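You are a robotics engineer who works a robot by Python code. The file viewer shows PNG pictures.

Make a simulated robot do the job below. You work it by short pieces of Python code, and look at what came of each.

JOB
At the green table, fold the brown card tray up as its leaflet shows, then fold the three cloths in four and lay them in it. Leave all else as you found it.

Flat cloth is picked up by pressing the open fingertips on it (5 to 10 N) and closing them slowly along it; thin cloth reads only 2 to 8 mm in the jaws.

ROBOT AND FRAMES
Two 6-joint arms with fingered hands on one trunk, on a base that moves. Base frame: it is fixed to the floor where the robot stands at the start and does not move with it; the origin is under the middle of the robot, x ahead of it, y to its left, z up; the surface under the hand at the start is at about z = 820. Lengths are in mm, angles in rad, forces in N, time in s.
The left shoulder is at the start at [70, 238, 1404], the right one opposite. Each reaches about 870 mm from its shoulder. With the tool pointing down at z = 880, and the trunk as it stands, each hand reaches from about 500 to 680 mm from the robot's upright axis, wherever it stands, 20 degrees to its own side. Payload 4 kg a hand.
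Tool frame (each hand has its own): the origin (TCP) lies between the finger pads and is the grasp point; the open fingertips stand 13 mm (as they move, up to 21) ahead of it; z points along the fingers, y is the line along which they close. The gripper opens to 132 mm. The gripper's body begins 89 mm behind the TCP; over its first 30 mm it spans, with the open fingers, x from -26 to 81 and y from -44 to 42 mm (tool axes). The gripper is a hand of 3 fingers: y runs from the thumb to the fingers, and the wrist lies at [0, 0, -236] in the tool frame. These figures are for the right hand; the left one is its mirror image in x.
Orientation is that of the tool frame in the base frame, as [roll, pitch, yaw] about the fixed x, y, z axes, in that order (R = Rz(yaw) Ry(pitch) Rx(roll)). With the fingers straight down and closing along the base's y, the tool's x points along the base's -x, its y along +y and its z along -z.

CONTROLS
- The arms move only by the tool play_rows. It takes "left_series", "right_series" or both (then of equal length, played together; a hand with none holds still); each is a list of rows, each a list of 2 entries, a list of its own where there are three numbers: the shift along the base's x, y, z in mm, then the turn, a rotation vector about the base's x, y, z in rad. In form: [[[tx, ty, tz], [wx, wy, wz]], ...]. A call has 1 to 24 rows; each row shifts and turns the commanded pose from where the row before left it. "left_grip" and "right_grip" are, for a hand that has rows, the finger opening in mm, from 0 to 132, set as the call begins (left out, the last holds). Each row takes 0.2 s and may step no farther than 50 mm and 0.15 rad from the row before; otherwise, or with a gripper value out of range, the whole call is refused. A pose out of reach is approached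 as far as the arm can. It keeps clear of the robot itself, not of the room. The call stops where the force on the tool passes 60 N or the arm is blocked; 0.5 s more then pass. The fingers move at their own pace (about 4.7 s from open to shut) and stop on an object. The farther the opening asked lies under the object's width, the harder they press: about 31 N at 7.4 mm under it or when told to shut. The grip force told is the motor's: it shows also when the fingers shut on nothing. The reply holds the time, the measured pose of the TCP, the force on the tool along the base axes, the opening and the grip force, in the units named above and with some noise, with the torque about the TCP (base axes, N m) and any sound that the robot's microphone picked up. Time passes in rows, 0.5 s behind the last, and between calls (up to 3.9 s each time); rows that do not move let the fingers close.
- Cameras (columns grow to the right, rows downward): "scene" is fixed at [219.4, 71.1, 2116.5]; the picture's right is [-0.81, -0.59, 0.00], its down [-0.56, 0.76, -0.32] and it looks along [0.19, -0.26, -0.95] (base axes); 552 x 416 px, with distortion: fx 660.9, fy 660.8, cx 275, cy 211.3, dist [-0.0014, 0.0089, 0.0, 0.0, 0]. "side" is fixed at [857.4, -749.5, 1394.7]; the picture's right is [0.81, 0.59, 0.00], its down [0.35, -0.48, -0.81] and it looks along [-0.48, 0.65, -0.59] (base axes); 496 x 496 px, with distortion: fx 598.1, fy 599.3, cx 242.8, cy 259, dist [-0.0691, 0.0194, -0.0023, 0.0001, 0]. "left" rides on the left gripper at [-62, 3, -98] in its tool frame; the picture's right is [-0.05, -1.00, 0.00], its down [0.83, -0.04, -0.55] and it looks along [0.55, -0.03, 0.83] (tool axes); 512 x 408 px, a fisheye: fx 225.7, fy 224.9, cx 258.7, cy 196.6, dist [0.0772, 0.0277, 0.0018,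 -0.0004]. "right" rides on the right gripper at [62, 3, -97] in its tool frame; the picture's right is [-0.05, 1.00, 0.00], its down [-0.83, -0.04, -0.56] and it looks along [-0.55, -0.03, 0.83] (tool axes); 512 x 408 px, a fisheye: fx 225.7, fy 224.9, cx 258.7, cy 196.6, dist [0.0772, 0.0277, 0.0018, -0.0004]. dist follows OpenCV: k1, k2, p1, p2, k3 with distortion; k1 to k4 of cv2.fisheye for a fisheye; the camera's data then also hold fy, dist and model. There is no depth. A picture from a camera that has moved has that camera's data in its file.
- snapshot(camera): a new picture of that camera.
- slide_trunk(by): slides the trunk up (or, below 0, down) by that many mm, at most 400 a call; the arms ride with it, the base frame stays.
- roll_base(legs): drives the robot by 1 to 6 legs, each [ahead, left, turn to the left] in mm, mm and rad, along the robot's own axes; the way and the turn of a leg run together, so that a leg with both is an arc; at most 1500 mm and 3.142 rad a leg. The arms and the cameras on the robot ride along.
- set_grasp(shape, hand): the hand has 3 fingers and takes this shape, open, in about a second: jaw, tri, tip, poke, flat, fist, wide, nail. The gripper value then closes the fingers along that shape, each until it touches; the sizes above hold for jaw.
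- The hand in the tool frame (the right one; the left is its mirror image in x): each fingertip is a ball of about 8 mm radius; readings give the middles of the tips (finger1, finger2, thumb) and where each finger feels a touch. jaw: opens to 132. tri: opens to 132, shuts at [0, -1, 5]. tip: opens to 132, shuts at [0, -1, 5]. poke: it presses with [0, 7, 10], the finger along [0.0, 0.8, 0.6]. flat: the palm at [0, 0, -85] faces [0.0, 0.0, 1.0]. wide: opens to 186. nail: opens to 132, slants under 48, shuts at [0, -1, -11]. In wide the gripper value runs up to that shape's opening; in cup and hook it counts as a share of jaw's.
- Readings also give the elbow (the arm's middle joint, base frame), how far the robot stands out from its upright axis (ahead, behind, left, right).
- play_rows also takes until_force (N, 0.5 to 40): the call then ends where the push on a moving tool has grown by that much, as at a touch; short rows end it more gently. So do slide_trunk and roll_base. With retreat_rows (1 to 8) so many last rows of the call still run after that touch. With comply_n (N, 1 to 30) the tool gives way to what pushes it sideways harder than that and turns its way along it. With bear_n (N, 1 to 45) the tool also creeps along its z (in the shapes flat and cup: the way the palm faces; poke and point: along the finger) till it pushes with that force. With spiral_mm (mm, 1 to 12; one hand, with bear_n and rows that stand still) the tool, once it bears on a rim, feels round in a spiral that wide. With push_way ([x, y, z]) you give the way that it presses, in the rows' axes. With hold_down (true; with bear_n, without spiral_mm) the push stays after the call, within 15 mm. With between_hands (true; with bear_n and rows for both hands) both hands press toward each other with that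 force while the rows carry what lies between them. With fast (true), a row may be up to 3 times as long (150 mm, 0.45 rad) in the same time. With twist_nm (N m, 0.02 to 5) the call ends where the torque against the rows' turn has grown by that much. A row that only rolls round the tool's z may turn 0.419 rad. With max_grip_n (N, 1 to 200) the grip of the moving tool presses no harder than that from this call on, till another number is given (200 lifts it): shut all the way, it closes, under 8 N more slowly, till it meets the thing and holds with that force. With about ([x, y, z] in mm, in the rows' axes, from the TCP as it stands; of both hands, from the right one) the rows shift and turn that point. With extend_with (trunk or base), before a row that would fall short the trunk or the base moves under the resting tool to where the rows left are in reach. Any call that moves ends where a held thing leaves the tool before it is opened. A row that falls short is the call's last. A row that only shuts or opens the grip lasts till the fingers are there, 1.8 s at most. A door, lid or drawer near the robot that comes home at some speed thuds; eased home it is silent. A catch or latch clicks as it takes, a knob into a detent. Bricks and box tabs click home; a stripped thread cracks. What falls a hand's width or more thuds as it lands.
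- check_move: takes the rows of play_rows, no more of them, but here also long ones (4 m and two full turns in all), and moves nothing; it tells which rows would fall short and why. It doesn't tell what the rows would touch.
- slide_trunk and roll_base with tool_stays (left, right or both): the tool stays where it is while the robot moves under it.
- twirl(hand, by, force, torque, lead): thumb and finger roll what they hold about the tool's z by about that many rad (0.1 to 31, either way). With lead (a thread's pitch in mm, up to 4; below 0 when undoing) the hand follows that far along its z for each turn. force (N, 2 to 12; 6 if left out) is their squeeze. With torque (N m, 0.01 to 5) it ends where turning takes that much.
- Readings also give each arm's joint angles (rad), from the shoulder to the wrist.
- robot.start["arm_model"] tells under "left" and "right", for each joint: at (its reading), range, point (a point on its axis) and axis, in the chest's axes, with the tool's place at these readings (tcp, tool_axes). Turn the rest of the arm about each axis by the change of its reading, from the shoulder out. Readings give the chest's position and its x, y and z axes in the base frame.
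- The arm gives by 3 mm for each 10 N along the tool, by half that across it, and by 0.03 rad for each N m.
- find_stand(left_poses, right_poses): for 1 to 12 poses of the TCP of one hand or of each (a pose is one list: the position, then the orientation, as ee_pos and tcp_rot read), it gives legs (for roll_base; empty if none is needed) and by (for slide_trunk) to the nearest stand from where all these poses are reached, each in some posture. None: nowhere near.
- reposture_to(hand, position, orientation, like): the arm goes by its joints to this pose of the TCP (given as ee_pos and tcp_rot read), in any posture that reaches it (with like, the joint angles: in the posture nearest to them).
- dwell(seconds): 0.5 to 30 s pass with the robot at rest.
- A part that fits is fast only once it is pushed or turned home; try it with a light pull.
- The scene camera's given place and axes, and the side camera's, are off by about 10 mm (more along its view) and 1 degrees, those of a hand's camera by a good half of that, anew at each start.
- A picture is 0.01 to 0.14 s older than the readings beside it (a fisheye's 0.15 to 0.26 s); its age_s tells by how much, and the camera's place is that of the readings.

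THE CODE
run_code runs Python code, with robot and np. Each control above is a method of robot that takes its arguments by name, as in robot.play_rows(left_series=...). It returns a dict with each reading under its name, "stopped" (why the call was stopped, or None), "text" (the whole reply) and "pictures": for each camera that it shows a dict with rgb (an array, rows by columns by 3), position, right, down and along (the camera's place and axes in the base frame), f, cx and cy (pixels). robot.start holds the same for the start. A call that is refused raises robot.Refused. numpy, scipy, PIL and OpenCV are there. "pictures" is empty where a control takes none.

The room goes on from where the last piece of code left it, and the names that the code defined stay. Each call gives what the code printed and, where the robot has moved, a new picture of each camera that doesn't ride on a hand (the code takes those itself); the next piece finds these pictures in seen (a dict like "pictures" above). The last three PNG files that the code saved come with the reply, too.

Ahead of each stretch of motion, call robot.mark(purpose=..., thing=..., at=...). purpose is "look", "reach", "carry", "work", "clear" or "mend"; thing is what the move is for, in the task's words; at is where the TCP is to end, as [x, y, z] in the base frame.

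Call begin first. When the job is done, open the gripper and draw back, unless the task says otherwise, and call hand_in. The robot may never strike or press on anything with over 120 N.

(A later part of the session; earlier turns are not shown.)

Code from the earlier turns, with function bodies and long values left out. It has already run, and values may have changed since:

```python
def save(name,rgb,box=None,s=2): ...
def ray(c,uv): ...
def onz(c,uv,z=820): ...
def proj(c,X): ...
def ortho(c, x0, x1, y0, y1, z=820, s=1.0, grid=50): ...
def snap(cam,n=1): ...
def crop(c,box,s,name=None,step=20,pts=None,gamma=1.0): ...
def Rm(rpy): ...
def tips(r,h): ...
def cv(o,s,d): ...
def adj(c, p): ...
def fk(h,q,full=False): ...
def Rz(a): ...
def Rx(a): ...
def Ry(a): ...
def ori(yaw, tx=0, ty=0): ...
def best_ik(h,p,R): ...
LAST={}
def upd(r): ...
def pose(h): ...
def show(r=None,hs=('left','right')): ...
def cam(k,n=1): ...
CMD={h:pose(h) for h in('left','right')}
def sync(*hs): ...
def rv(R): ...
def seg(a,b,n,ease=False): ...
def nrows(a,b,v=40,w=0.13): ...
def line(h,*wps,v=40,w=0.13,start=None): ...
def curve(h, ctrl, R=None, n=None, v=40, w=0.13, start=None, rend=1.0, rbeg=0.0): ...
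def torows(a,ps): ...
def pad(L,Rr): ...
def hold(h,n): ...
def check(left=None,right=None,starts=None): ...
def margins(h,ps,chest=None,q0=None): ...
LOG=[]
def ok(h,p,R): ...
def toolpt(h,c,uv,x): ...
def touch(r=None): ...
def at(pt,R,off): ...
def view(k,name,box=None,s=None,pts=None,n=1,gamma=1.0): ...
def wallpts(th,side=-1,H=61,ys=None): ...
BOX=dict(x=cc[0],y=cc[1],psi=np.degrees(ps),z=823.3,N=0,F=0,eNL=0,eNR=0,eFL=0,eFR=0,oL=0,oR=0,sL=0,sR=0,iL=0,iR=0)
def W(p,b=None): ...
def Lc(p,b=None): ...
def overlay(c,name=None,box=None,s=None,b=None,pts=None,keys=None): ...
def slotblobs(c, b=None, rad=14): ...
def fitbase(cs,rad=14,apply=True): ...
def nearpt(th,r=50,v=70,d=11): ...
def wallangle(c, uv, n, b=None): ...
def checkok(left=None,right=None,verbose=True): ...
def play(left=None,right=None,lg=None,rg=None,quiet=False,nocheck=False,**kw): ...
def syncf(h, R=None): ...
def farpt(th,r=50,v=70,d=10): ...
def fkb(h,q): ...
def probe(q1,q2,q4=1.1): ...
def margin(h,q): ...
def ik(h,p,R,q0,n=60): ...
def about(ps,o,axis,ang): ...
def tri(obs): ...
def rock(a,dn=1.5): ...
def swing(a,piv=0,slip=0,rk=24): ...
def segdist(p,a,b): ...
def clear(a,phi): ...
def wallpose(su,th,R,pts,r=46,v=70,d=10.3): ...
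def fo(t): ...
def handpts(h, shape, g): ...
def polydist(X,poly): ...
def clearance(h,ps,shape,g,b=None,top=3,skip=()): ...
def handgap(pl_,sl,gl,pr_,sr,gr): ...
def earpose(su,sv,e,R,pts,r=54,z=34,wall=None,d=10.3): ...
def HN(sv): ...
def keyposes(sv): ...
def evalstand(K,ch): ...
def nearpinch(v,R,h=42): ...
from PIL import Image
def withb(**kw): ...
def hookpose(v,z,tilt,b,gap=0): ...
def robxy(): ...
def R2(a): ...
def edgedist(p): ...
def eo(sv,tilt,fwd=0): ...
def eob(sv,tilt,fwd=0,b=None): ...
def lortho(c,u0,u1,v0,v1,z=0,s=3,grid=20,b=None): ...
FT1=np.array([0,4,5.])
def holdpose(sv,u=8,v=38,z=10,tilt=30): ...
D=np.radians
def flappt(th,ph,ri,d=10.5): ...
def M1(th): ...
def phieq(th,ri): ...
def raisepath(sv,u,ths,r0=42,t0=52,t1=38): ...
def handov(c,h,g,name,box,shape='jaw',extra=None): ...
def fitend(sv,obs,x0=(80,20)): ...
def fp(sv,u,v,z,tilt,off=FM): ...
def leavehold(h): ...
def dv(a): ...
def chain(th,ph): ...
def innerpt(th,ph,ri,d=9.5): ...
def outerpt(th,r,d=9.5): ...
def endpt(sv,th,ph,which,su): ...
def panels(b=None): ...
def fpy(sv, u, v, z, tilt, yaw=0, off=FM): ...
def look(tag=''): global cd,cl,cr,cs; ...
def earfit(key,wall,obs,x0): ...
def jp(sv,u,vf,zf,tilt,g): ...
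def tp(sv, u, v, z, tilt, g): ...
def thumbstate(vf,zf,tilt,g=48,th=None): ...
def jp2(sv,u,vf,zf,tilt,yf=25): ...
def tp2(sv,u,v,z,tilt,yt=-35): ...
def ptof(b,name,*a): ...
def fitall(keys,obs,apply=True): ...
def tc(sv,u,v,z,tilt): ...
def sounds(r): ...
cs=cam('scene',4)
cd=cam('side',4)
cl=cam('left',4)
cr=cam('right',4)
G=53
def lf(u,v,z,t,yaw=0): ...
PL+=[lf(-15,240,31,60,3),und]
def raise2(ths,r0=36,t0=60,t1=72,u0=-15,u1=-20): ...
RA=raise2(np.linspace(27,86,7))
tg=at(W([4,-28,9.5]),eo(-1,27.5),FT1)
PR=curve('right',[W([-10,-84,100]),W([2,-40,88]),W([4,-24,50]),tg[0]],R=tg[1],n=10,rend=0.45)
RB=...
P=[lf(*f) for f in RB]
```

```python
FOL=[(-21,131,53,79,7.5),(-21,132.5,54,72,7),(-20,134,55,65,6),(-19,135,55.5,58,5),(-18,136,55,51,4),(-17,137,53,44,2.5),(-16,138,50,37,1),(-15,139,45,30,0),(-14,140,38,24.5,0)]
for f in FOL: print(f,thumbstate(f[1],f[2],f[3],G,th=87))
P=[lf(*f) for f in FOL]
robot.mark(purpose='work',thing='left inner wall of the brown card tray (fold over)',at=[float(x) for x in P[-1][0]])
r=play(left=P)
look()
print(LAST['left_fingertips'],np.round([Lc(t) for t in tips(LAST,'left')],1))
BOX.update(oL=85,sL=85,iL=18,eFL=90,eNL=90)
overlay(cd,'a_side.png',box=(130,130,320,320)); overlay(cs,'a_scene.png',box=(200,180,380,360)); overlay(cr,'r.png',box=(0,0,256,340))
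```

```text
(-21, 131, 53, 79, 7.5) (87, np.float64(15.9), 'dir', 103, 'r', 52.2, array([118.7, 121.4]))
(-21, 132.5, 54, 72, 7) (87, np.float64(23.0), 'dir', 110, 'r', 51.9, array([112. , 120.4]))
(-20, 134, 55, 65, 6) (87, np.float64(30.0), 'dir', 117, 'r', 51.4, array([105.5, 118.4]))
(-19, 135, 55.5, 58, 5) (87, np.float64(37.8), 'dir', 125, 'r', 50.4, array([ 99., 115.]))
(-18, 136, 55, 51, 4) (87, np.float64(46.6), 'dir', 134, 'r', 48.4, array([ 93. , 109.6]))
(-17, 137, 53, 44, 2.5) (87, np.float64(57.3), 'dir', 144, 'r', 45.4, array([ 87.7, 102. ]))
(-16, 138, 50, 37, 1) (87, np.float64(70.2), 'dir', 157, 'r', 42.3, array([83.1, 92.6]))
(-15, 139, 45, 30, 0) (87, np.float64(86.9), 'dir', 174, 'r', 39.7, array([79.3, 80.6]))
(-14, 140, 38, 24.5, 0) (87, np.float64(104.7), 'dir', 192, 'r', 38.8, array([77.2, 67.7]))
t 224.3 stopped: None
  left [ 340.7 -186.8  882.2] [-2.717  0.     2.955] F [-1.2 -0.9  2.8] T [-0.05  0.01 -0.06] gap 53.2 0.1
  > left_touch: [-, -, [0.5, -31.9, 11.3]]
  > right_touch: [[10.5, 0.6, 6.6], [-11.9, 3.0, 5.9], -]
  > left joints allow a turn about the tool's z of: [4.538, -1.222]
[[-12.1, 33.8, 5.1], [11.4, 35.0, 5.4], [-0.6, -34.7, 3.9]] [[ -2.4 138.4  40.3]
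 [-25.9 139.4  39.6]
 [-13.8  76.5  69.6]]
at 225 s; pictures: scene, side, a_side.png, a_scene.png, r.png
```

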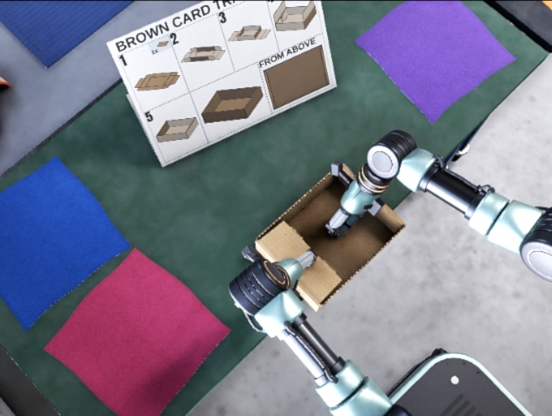

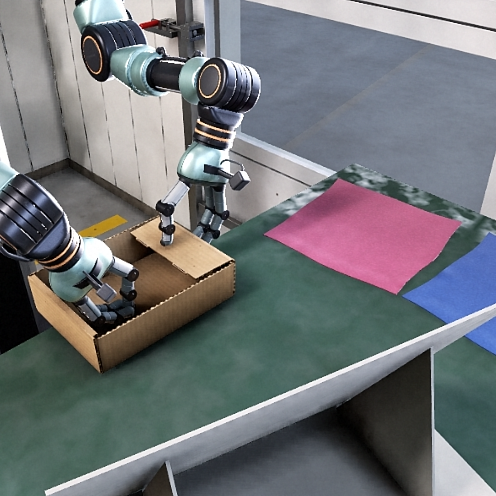

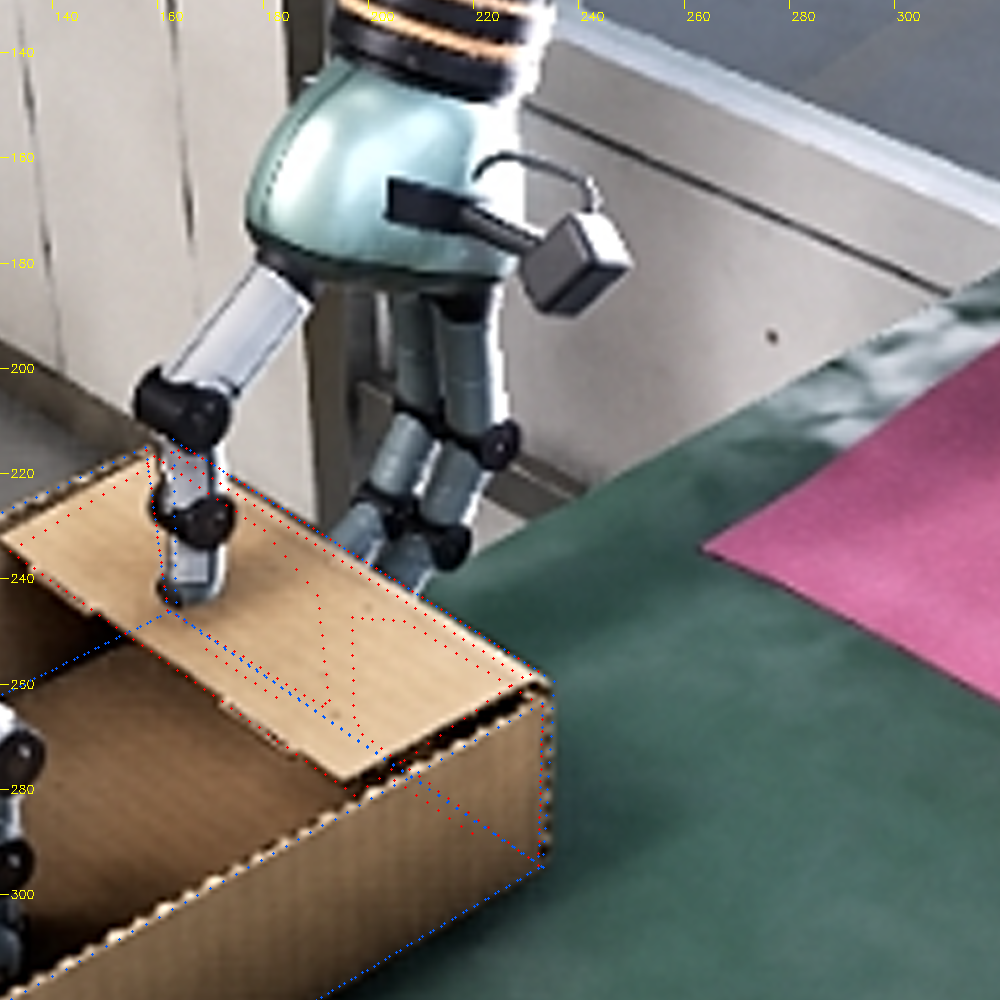

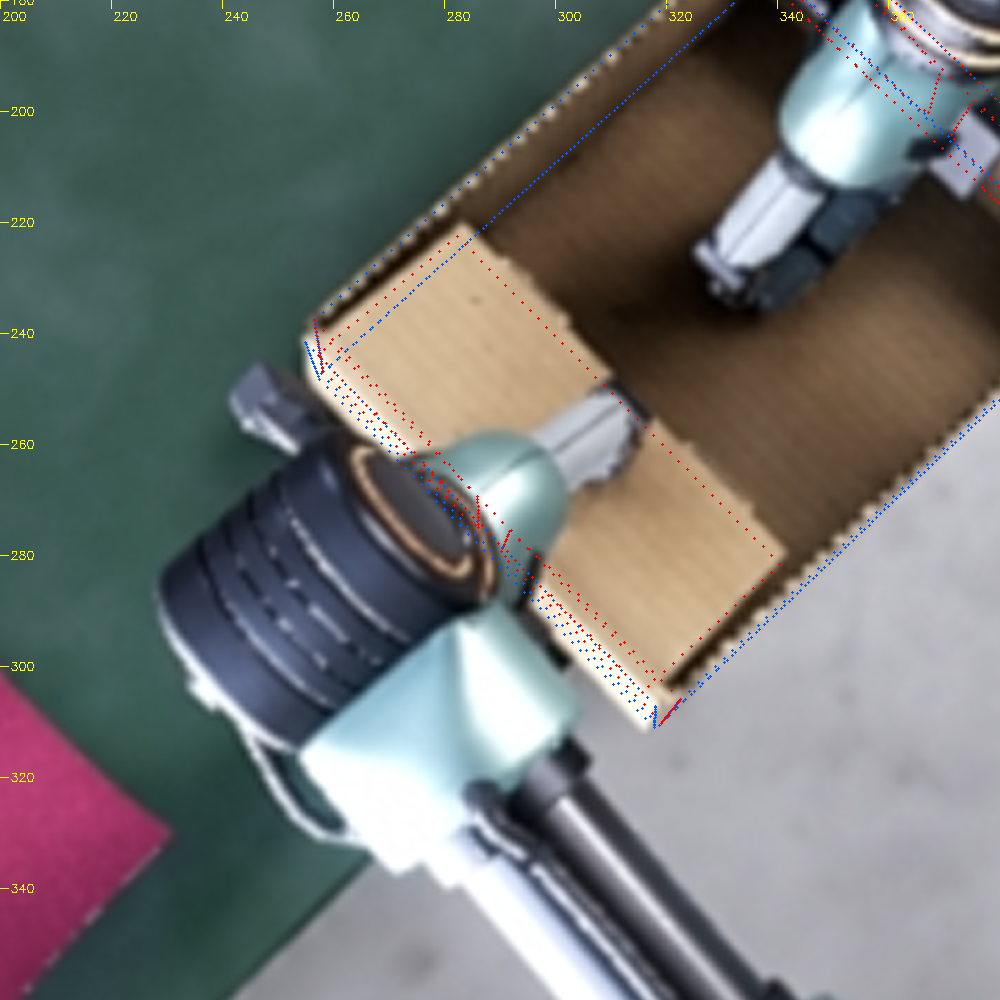

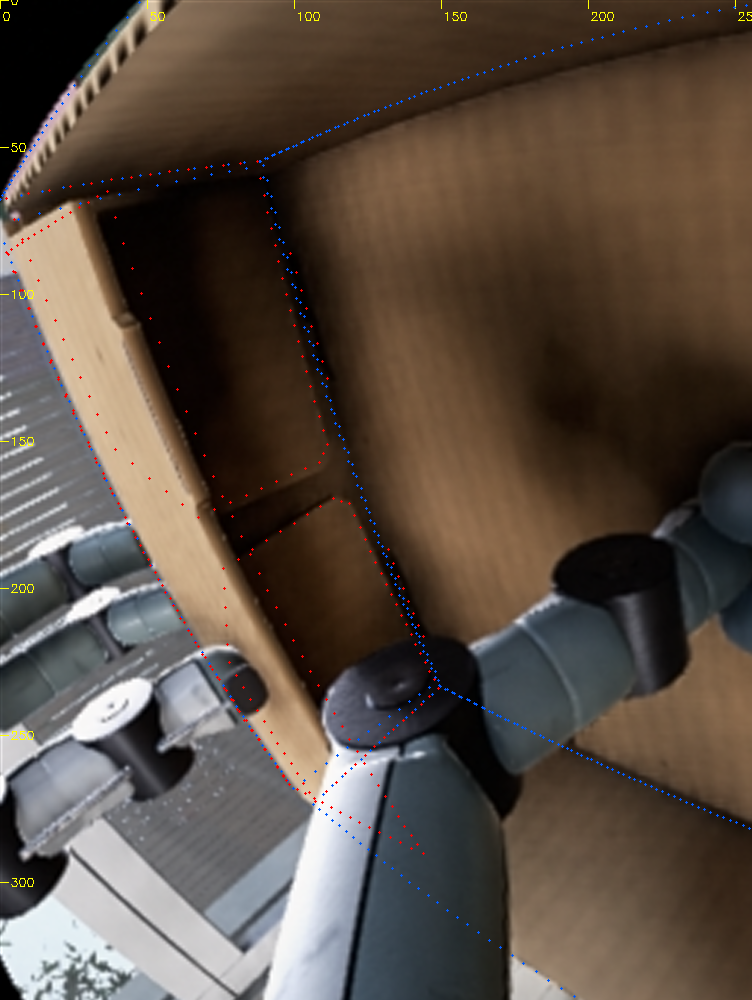

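```python
P=[lf(-14,140,32,20),lf(-14,142,26,15.5),tc(1,-13,113,35,11),tc(1,-13,116,31,8)]
print(margins('left',P)[0])
r=play(left=P,quiet=True); print(np.round([Lc(t) for t in tips(LAST,'left')],1),LAST['left_contact_force'])
P=[tc(1,-13,116,29.5,8),tc(1,-13,116,28,8),tc(1,-13,116,27,8),tc(1,-13,116,26,8)]; P+=[P[-1]]*4
P+=[tc(1,-13,119,26,11),tc(1,-13,122,26.5,14)]; P+=[P[-1]]*3
r=play(left=P,lg=0,max_grip_n=200)
print(sounds(r))
look()
print(LAST['right_ee_pos'],LAST['right_contact_force'])
print(LAST['left_fingertips'],np.round([Lc(t) for t in tips(LAST,'left')],1))
BOX.update(oL=90,sL=90,iL=90,eFL=90,eNL=90)
overlay(cd,'a_side.png',box=(130,130,320,320)); overlay(cs,'a_scene.png',box=(200,180,380,360)); crop(cr,(0,40,200,320),4,'r.png',step=10,gamma=0.6)
```

```text
[0.15, 0.11, 0.08, 0.07]
[[ -0.8 147.2  23.8]
 [-24.3 148.4  23.2]
 [-12.6  79.6  34.5]] [-0.6, -1.1, 3.8]
t 229.0 stopped: None
  left [ 344.2 -175.   848.9] [-2.908  0.004  2.951] F [ 1.4  0.7 -1.2] T [ 0.21 -0.08  0.02] gap 20.6 31.0
  > left_touch: [[-12.1, 0.7, 5.2], [11.4, 1.2, 5.2], [-0.1, -21.3, 4.2]]
  > right_touch: [[9.4, 0.7, 4.8], [-11.0, 1.8, 5.4], -]
  > left joints allow a turn about the tool's z of: [4.538, -1.222]
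[]
[336.5, -325.7, 830.0] [-4.0, -3.4, 20.3]
[[-11.8, 5.7, 4.1], [12.6, 5.6, 3.6], [0.1, -26.1, 2.9]] [[ -1.4 126.5  20.3]
 [-25.8 126.6  20.8]
 [-13.4  95.9  28.8]]
at 229 s; pictures: scene, side, a_side.png, a_scene.png, r.png
```

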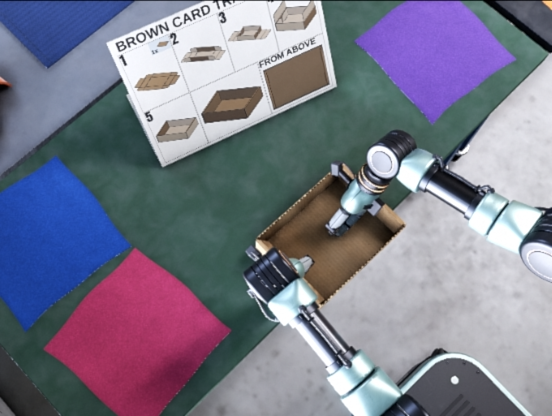

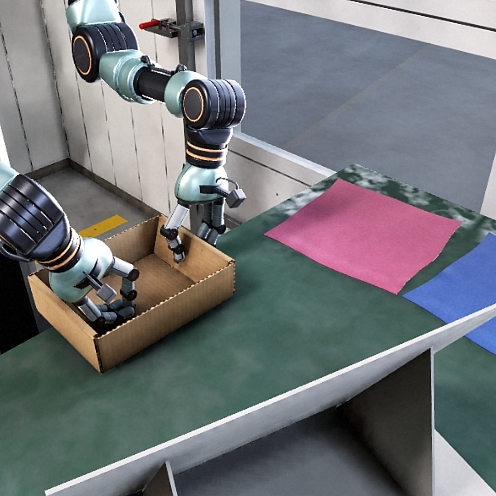

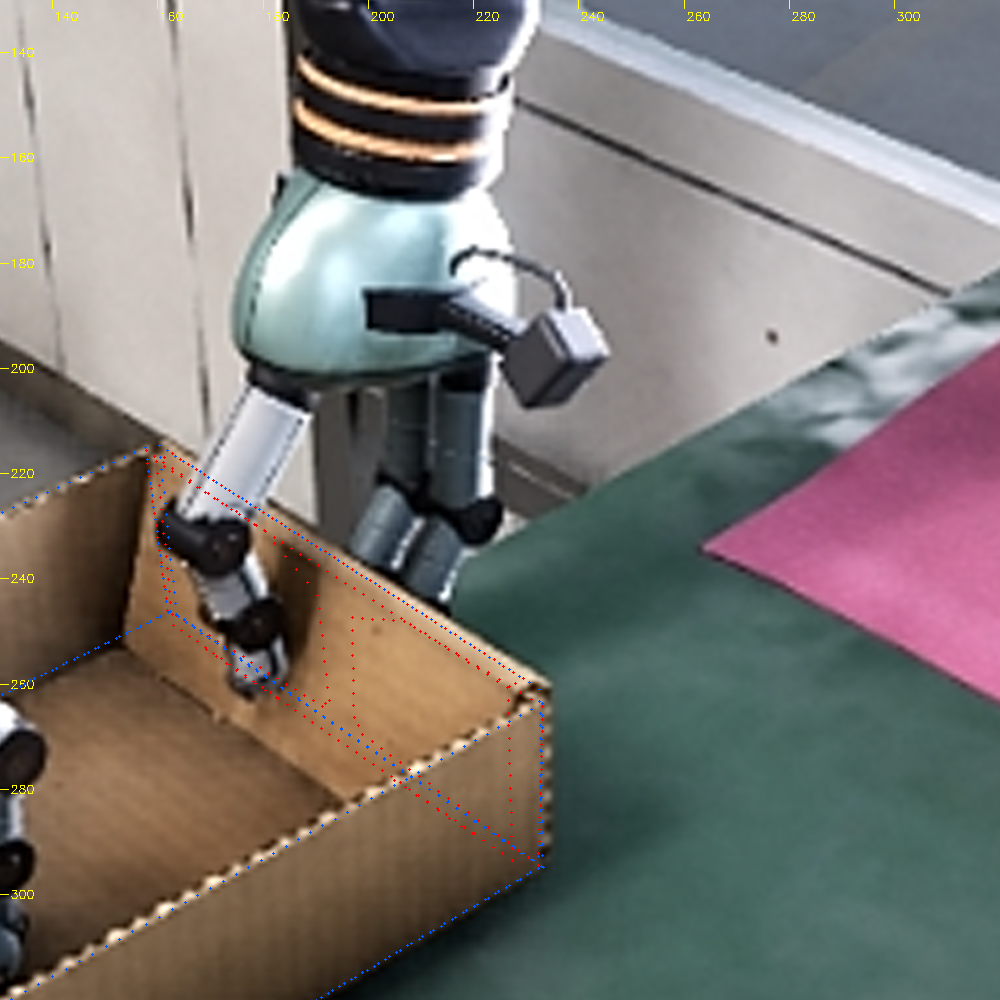

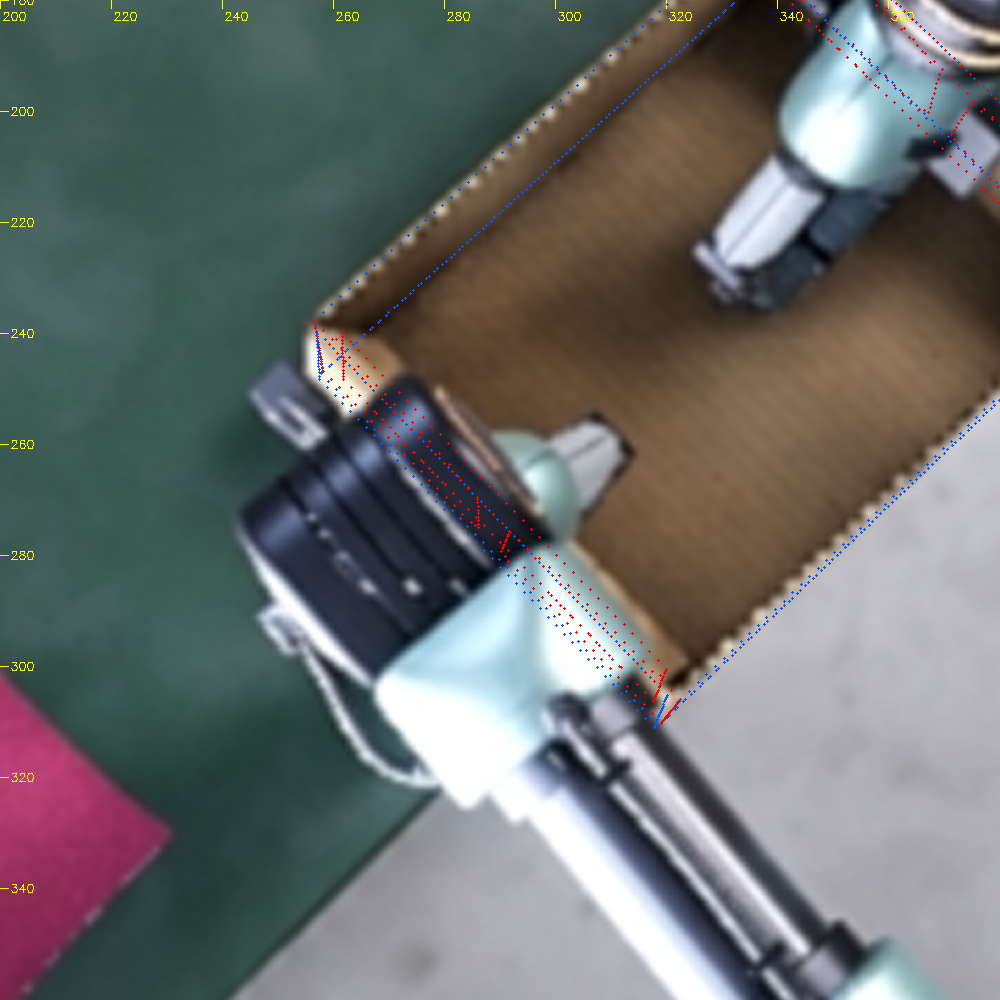

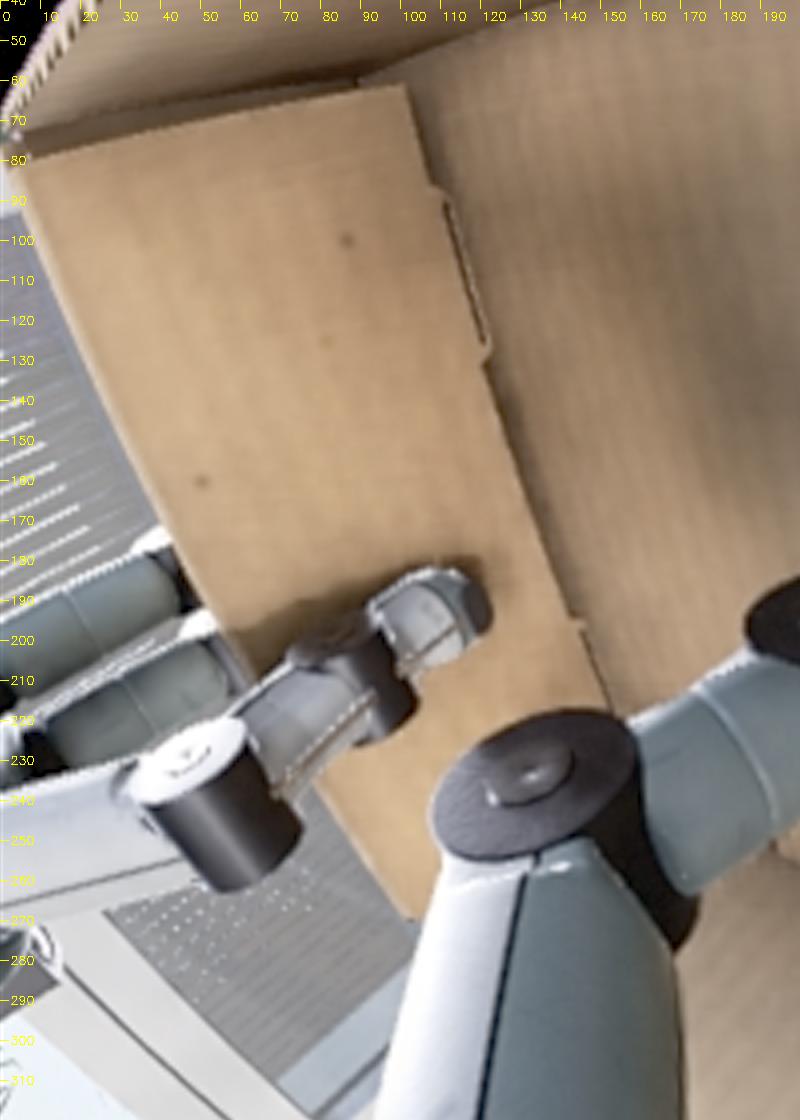

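```python
p0,R0=CMD['left']; fo=np.array([0,5.6,4.]); fb=p0+R0@fo
vout=W([0,1,0])-W([0,0,0])
P=[at(fb+[0,0,dz]+dvv*vout,eo(1,t),fo) for dz,dvv,t in ((1,1.5,17.5),(2,3,21))]; P+=[P[-1]]*3
r=play(left=P)
print(sounds(r))
look()
print(LAST['right_ee_pos'],LAST['right_contact_force'])
print(LAST['left_fingertips'],np.round([Lc(t) for t in tips(LAST,'left')],1))
overlay(cd,'a_side.png',box=(130,130,320,320)); crop(cr,(0,40,200,320),4,'r.png',step=10,gamma=0.6)
```

```text
t 230.3 stopped: None
  left [ 344.8 -170.6  850.1] [-2.789  0.002  2.955] F [ 1.4  2.5 -4.2] T [ 0.42 -0.07 -0.01] gap 11.9 31.2
  > left_touch: [[-12.0, -2.3, 6.3], [11.5, -2.7, 5.8], [-0.2, -14.3, -0.5]]
  > right_touch: [[10.6, 0.6, 5.3], [-10.8, 1.4, 4.8], -]
  > left joints allow a turn about the tool's z of: [4.538, -1.222]
[]
[336.7, -325.4, 830.7] [-2.8, -3.4, 19.6]
[[-11.7, 0.9, 4.4], [12.1, 1.1, 4.0], [0.4, -20.7, 1.3]] [[ -1.7 125.8  22.4]
 [-25.5 126.1  22.6]
 [-13.8 106.5  32.7]]
at 230 s; pictures: scene, side, a_side.png, r.png
```

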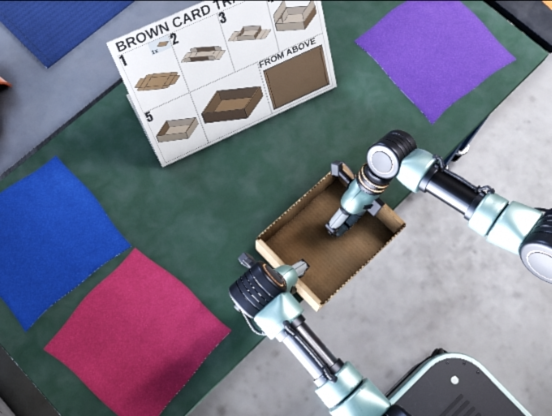

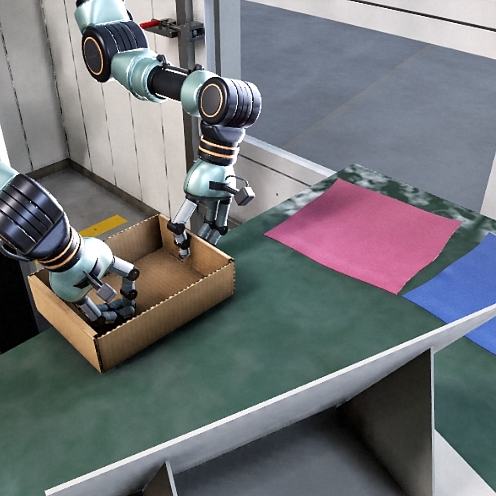

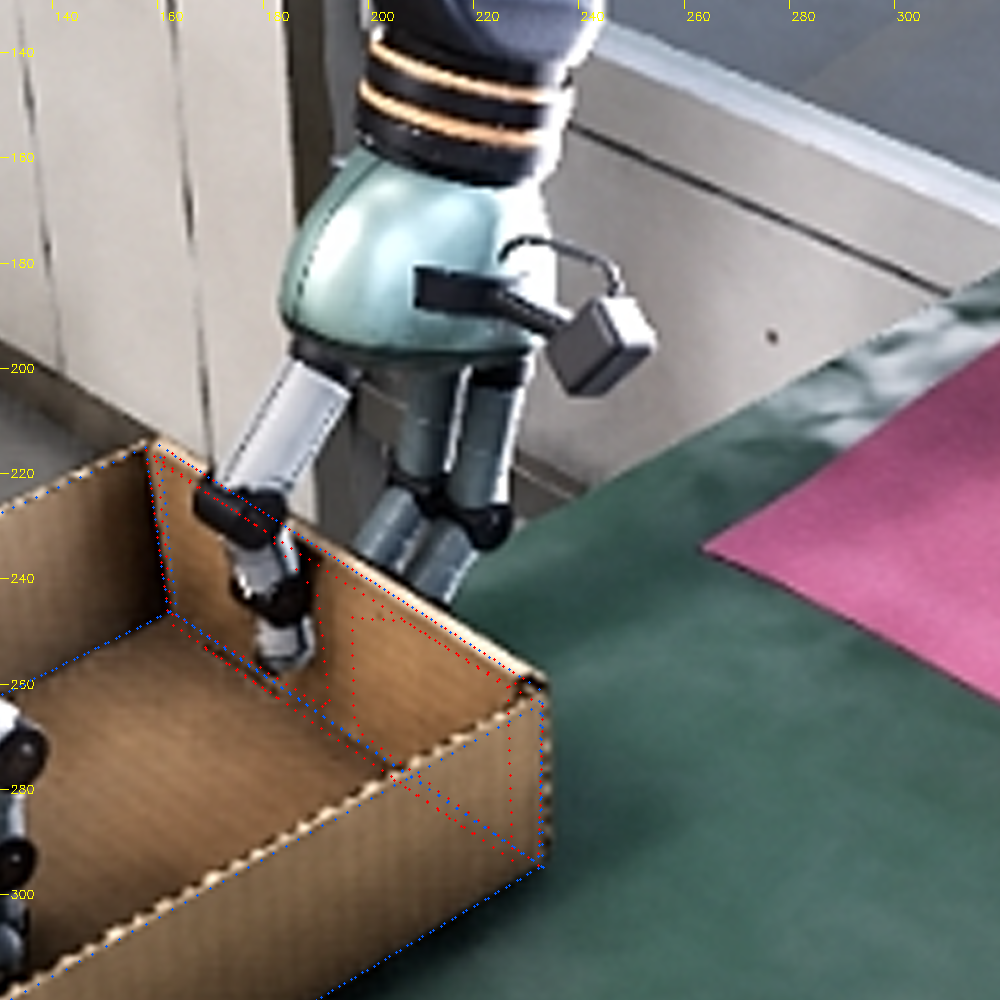

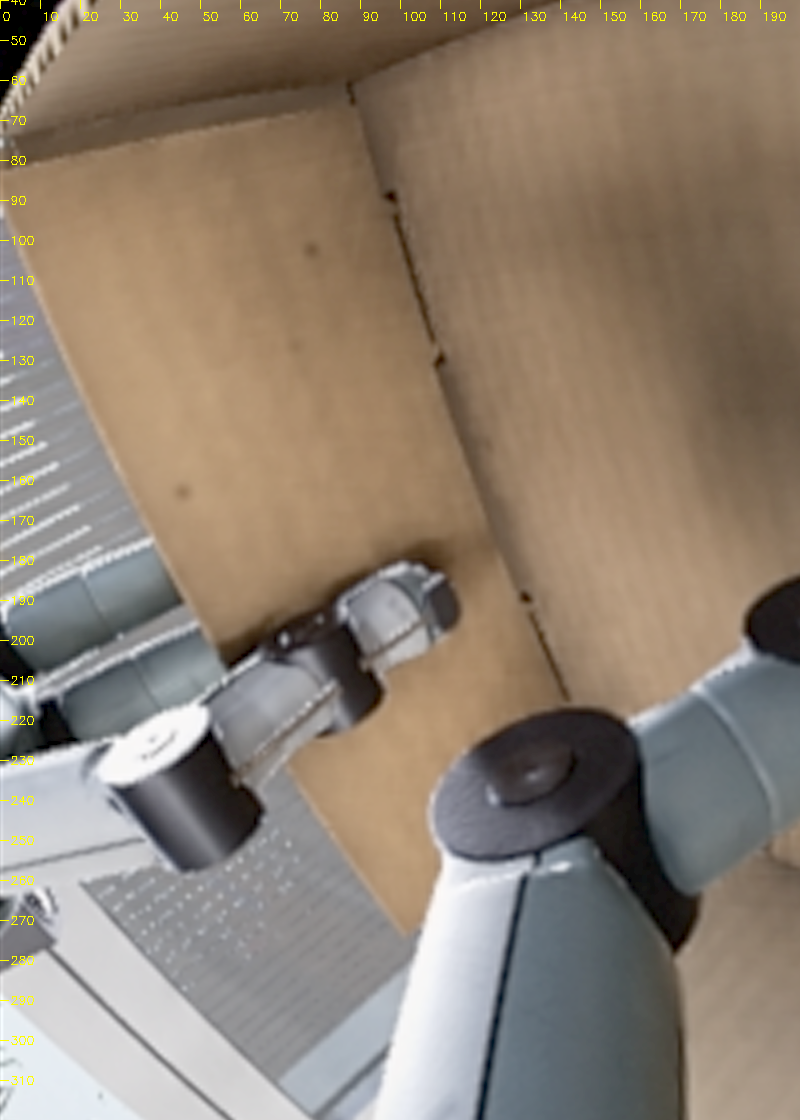

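```python
look()
import inspect
print(pose('left'), pose('right'))
print(CMD)
save('a.png', cs['rgb'], None, 2) if False else None
```

```text
(array([ 344.8, -170.6,  850.1]), array([[-0.983,  0.175, -0.062],
       [ 0.186,  0.922, -0.34 ],
       [-0.002, -0.345, -0.938]])) (array([ 336.7, -325.4,  830.7]), array([[ 0.983, -0.159,  0.089],
       [-0.182, -0.87 ,  0.458],
       [ 0.005, -0.467, -0.884]]))
{'left': (array([ 345.077, -171.41 ,  852.305]), array([[-0.982,  0.174, -0.067],
       [ 0.187,  0.917, -0.352],
       [ 0.   , -0.358, -0.934]])), 'right': (array([ 335.36 , -324.283,  828.046]), array([[ 0.982, -0.166,  0.086],
       [-0.187, -0.871,  0.454],
       [-0.   , -0.462, -0.887]]))}
at 230 s; pictures: none, as the robot has not moved
```

```python
a=crop(cd,(0,120,330,420),3,'a.png')
b=crop(cl,(0,0,512,408),2,'b.png')
c=crop(cs,(100,60,460,380),3,'c.png')
print(LOG[-1])
print(LOG[-2])
```

```text
time_s: 230.3
left_ee_pos: [344.8, -170.6, 850.1]
left_tcp_rot: [-2.789, 0.002, 2.955]
left_contact_force: [1.4, 2.5, -4.2]
left_mean force: [1.79, 0.9, -4.52]
left_ft_torque: [0.42, -0.07, -0.01]
left_finger_gap: 11.9
left_finger_force: 31.2
left_shape: jaw
left_fingertips: [[-11.7, 0.9, 4.4], [12.1, 1.1, 4.0], [0.4, -20.7, 1.3]]
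left_touch: [[-12.0, -2.3, 6.3], [11.5, -2.7, 5.8], [-0.2, -14.3, -0.5]]
left_joint angles: [0.496, -0.033, 0.0, 1.154, 0.323, -1.63, 1.63]
left_elbow: [49.0, -19.0, 1078.0]
right_ee_pos: [336.7, -325.4, 830.7]
right_tcp_rot: [-2.656, -0.005, -0.183]
right_contact_force: [-2.8, -3.4, 19.6]
right_mean force: [-4.02, -3.18, 20.89]
right_still pressing with: 20
right_ft_torque: [-0.07, 0.08, 0.06]
right_finger_gap: 5.3
right_finger_force: 3.4
right_shape: jaw
right_fingertips: [[11.5, -2.7, 0.0], [-12.7, -1.9, -0.1], [0.5, -10.3, 2.0]]
right_touch: [[10.6, 0.6, 5.3], [-10.8, 1.4, 4.8], -]
right_joint angles: [0.682, -0.199, 0.0, 0.716, 0.335, -1.363, 1.604]
right_elbow: [7.0, -421.0, 1121.0]
left joints allow a turn about the tool's z of: [4.538, -1.222]
trunk travel left (down, up): [-791.0, 149.0]
robot x, y, heading: [-242.2, -189.1, -0.21]
stands out: [680.0, 270.0, 300.0, 300.0]
chest position: [-239.4, -189.5, 1345.1]
chest axes: [[0.9781, -0.2083, -0.0016], [0.2083, 0.9781, -0.0004], [0.0016, 0.0001, 1.0]]
time_s: 229.0
left_ee_pos: [344.2, -175.0, 848.9]
left_tcp_rot: [-2.908, 0.004, 2.951]
left_contact_force: [1.4, 0.7, -1.2]
left_mean force: [1.13, 0.09, 0.15]
left_ft_torque: [0.21, -0.08, 0.02]
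left_finger_gap: 20.6
left_finger_force: 31.0
left_shape: jaw
left_fingertips: [[-11.8, 5.7, 4.1], [12.6, 5.6, 3.6], [0.1, -26.1, 2.9]]
left_touch: [[-12.1, 0.7, 5.2], [11.4, 1.2, 5.2], [-0.1, -21.3, 4.2]]
left_joint angles: [0.504, -0.098, 0.0, 1.155, 0.147, -1.641, 1.649]
left_elbow: [46.0, -40.0, 1081.0]
right_ee_pos: [336.5, -325.7, 830.0]
right_tcp_rot: [-2.658, -0.005, -0.183]
right_contact_force: [-4.0, -3.4, 20.3]
right_mean force: [-3.83, -3.05, 20.35]
right_still pressing with: 20
right_ft_torque: [-0.1, 0.11, 0.08]
right_finger_gap: 5.6
right_finger_force: 2.6
right_shape: jaw
right_fingertips: [[11.5, -2.7, 0.0], [-12.7, -1.9, -0.1], [0.5, -10.3, 2.0]]
right_touch: [[9.4, 0.7, 4.8], [-11.0, 1.8, 5.4], -]
right_joint angles: [0.691, -0.199, 0.0, 0.698, 0.335, -1.356, 1.602]
right_elbow: [9.0, -421.0, 1122.0]
left joints allow a turn about the tool's z of: [4.538, -1.222]
trunk travel left (down, up): [-791.0, 149.0]
robot x, y, heading: [-242.2, -189.1, -0.21]
stands out: [680.0, 270.0, 300.0, 300.0]
chest position: [-240.5, -189.9, 1345.1]
chest axes: [[0.978, -0.2084, -0.0008], [0.2084, 0.978, 0.0001], [0.0008, -0.0003, 1.0]]
at 230 s; pictures: a.png, b.png, c.png
```

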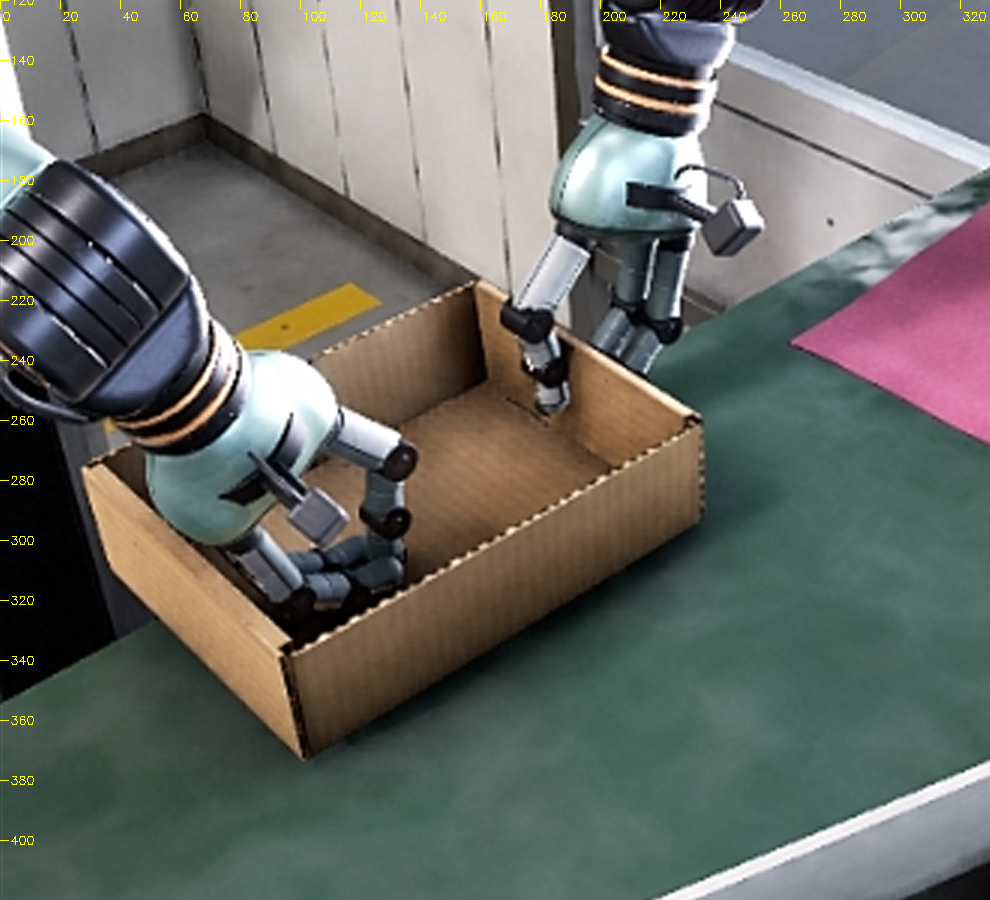

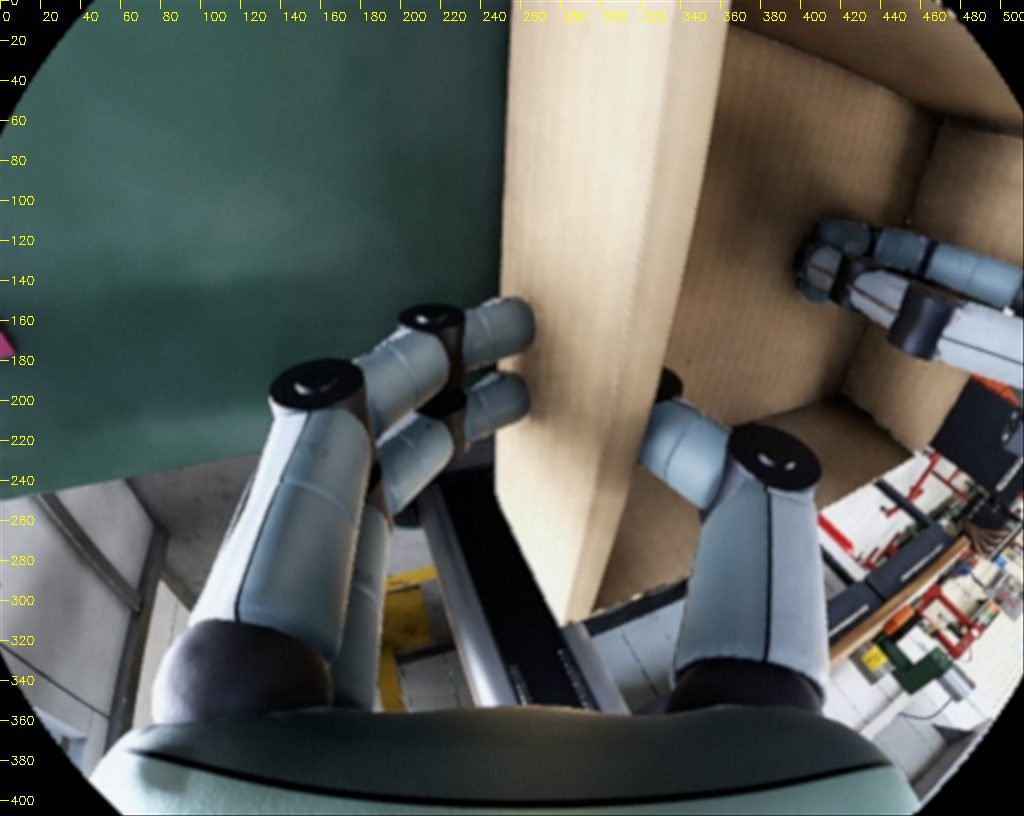

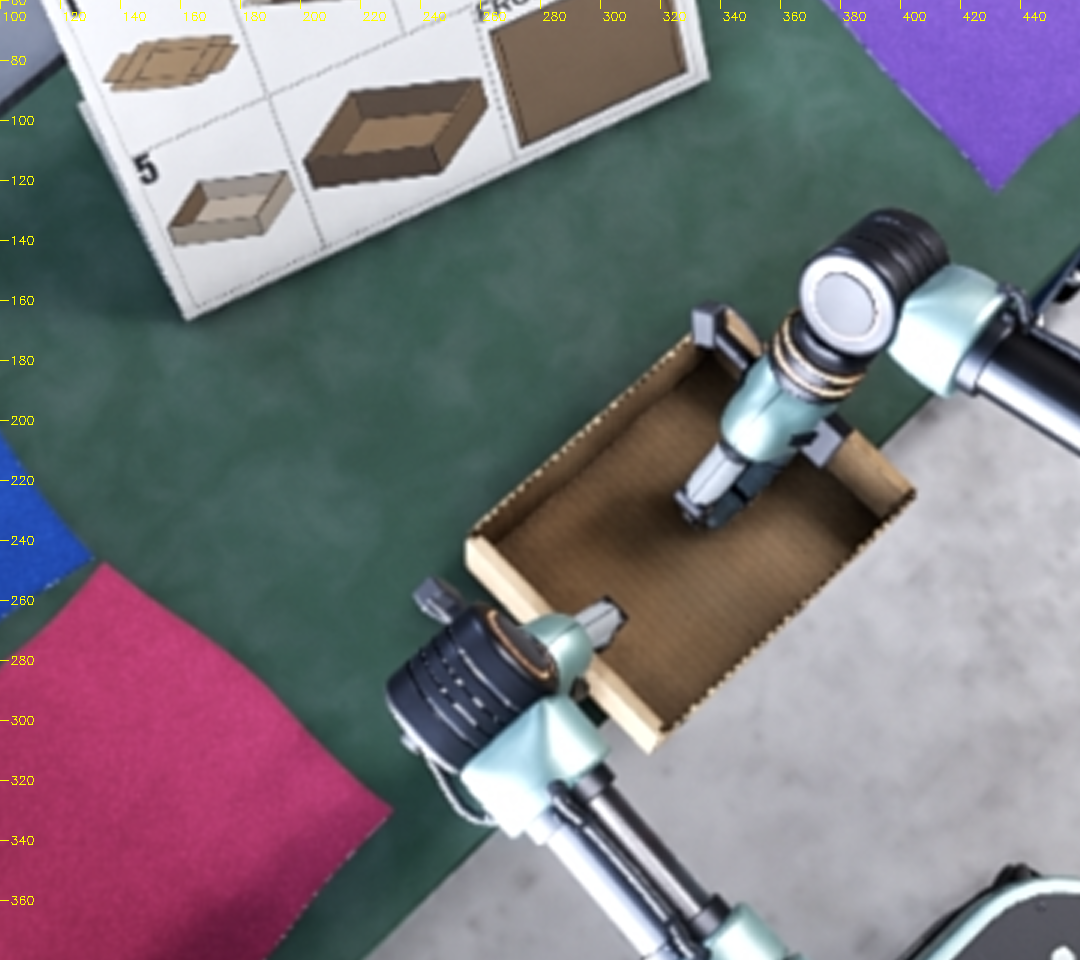

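```python
robot.mark(purpose='work',thing='left inner wall of the card tray: press its tabs into the slots',at=[345,-172,845])
p,R=CMD['left']
o=p+R@np.array([0,1,4.])
ax=Rz(D(BOX['psi']))@np.array([1.,0,0])
rows=[]
for k in (1,2,3):
    q=about((p,R),o,ax,5.2*k)
    rows.append((q[0]+np.array([0,0,-4.5*k/3]),q[1]))
print([np.round(np.degrees(np.arccos(-r[1][2,2])),1) for r in rows], rows[-1][0])
r=play(left=rows)
print(sounds(r))
```

```text
[np.float64(15.8), np.float64(10.6), np.float64(5.4)] [ 344.868 -172.509  847.789]
t 231.2 stopped: None
  left [ 345.1 -171.6  849.8] [-3.049  0.009  2.955] F [0.  3.9 0.1] T [ 0.05  0.03 -0.01] gap 10.4 31.1
  > left_touch: [[-12.0, -3.2, 4.8], [11.8, -3.3, 4.2], [-0.1, -13.6, 1.5]]
  > right_touch: [[9.0, 1.1, 5.1], [-11.4, 2.0, 4.1], -]
  > left joints allow a turn about the tool's z of: [4.538, -1.222]
[]
at 231 s; pictures: scene, side
```

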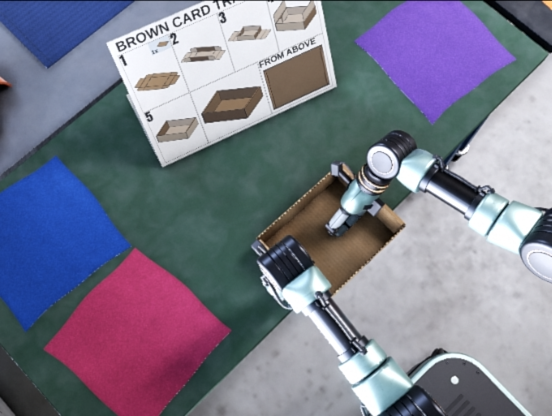

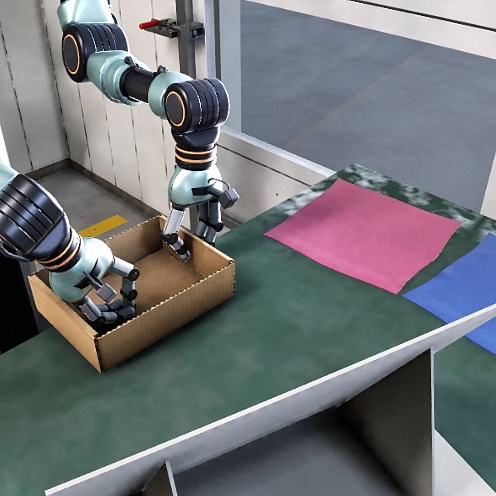

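```python
r=play(left=hold('left',6),bear_n=40,push_way=[0,0,-1])
print(sounds(r)); print(CMD['left'][0])
print([l for l in r['text'].split('\n') if 'fingertips' in l or 'bear' in l or 'sank' in l])
```

```text
t 232.7 stopped: None
  left [ 345.9 -171.1  844.8] [-3.039  0.026  2.951] F [-7.5  9.9 36.6] T [-0.22  0.05 -0.06] gap 16.1 31.1
  > left_touch: [[-11.7, -5.1, 2.8], [11.4, -5.2, 2.1], [-0.2, -14.6, 0.1]]
  > right_touch: [[8.3, 2.3, 5.8], [-12.8, 1.0, 5.1], -]
  > left joints allow a turn about the tool's z of: [4.538, -1.222]
  > heard: click, click
['heard: click, click']
[ 347.059 -173.178  833.719]
['left_fingertips: [[-12.1, 0.1, 2.0], [11.8, 1.0, 1.9], [-0.1, -20.2, 0.7]]', 'right_fingertips: [[12.1, -0.7, -0.6], [-12.7, -1.9, -0.1], [0.5, -10.3, 2.0]]']
at 233 s; pictures: scene, side
```

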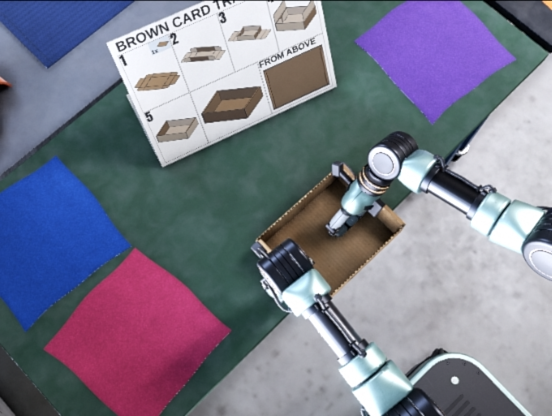

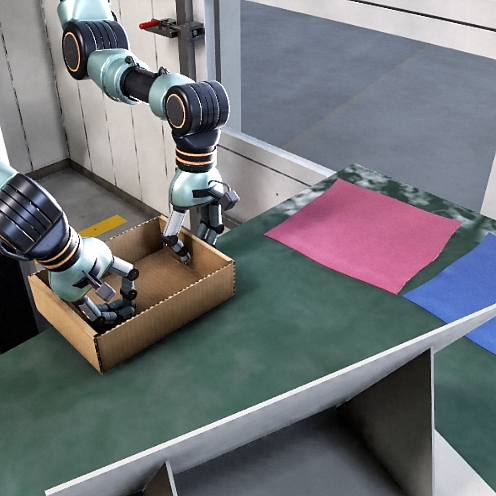

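```python
look()
im=ortho(cs,200,1000,-1000,320,z=821,s=0.9,grid=100); Image.fromarray(im).save('a.png')
im=ortho(cd,340,980,-140,300,z=821,s=2,grid=50); Image.fromarray(im).save('b.png')
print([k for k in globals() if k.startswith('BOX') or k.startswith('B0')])
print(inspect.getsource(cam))
c0=dict(cs); c0['rgb']=robot.start['pictures']['scene']['rgb']
im=ortho(c0,200,1000,-1000,320,z=821,s=0.9,grid=100); Image.fromarray(im).save('c.png')
```

```text
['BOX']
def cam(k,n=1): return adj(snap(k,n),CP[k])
at 233 s; pictures: a.png, b.png, c.png
```

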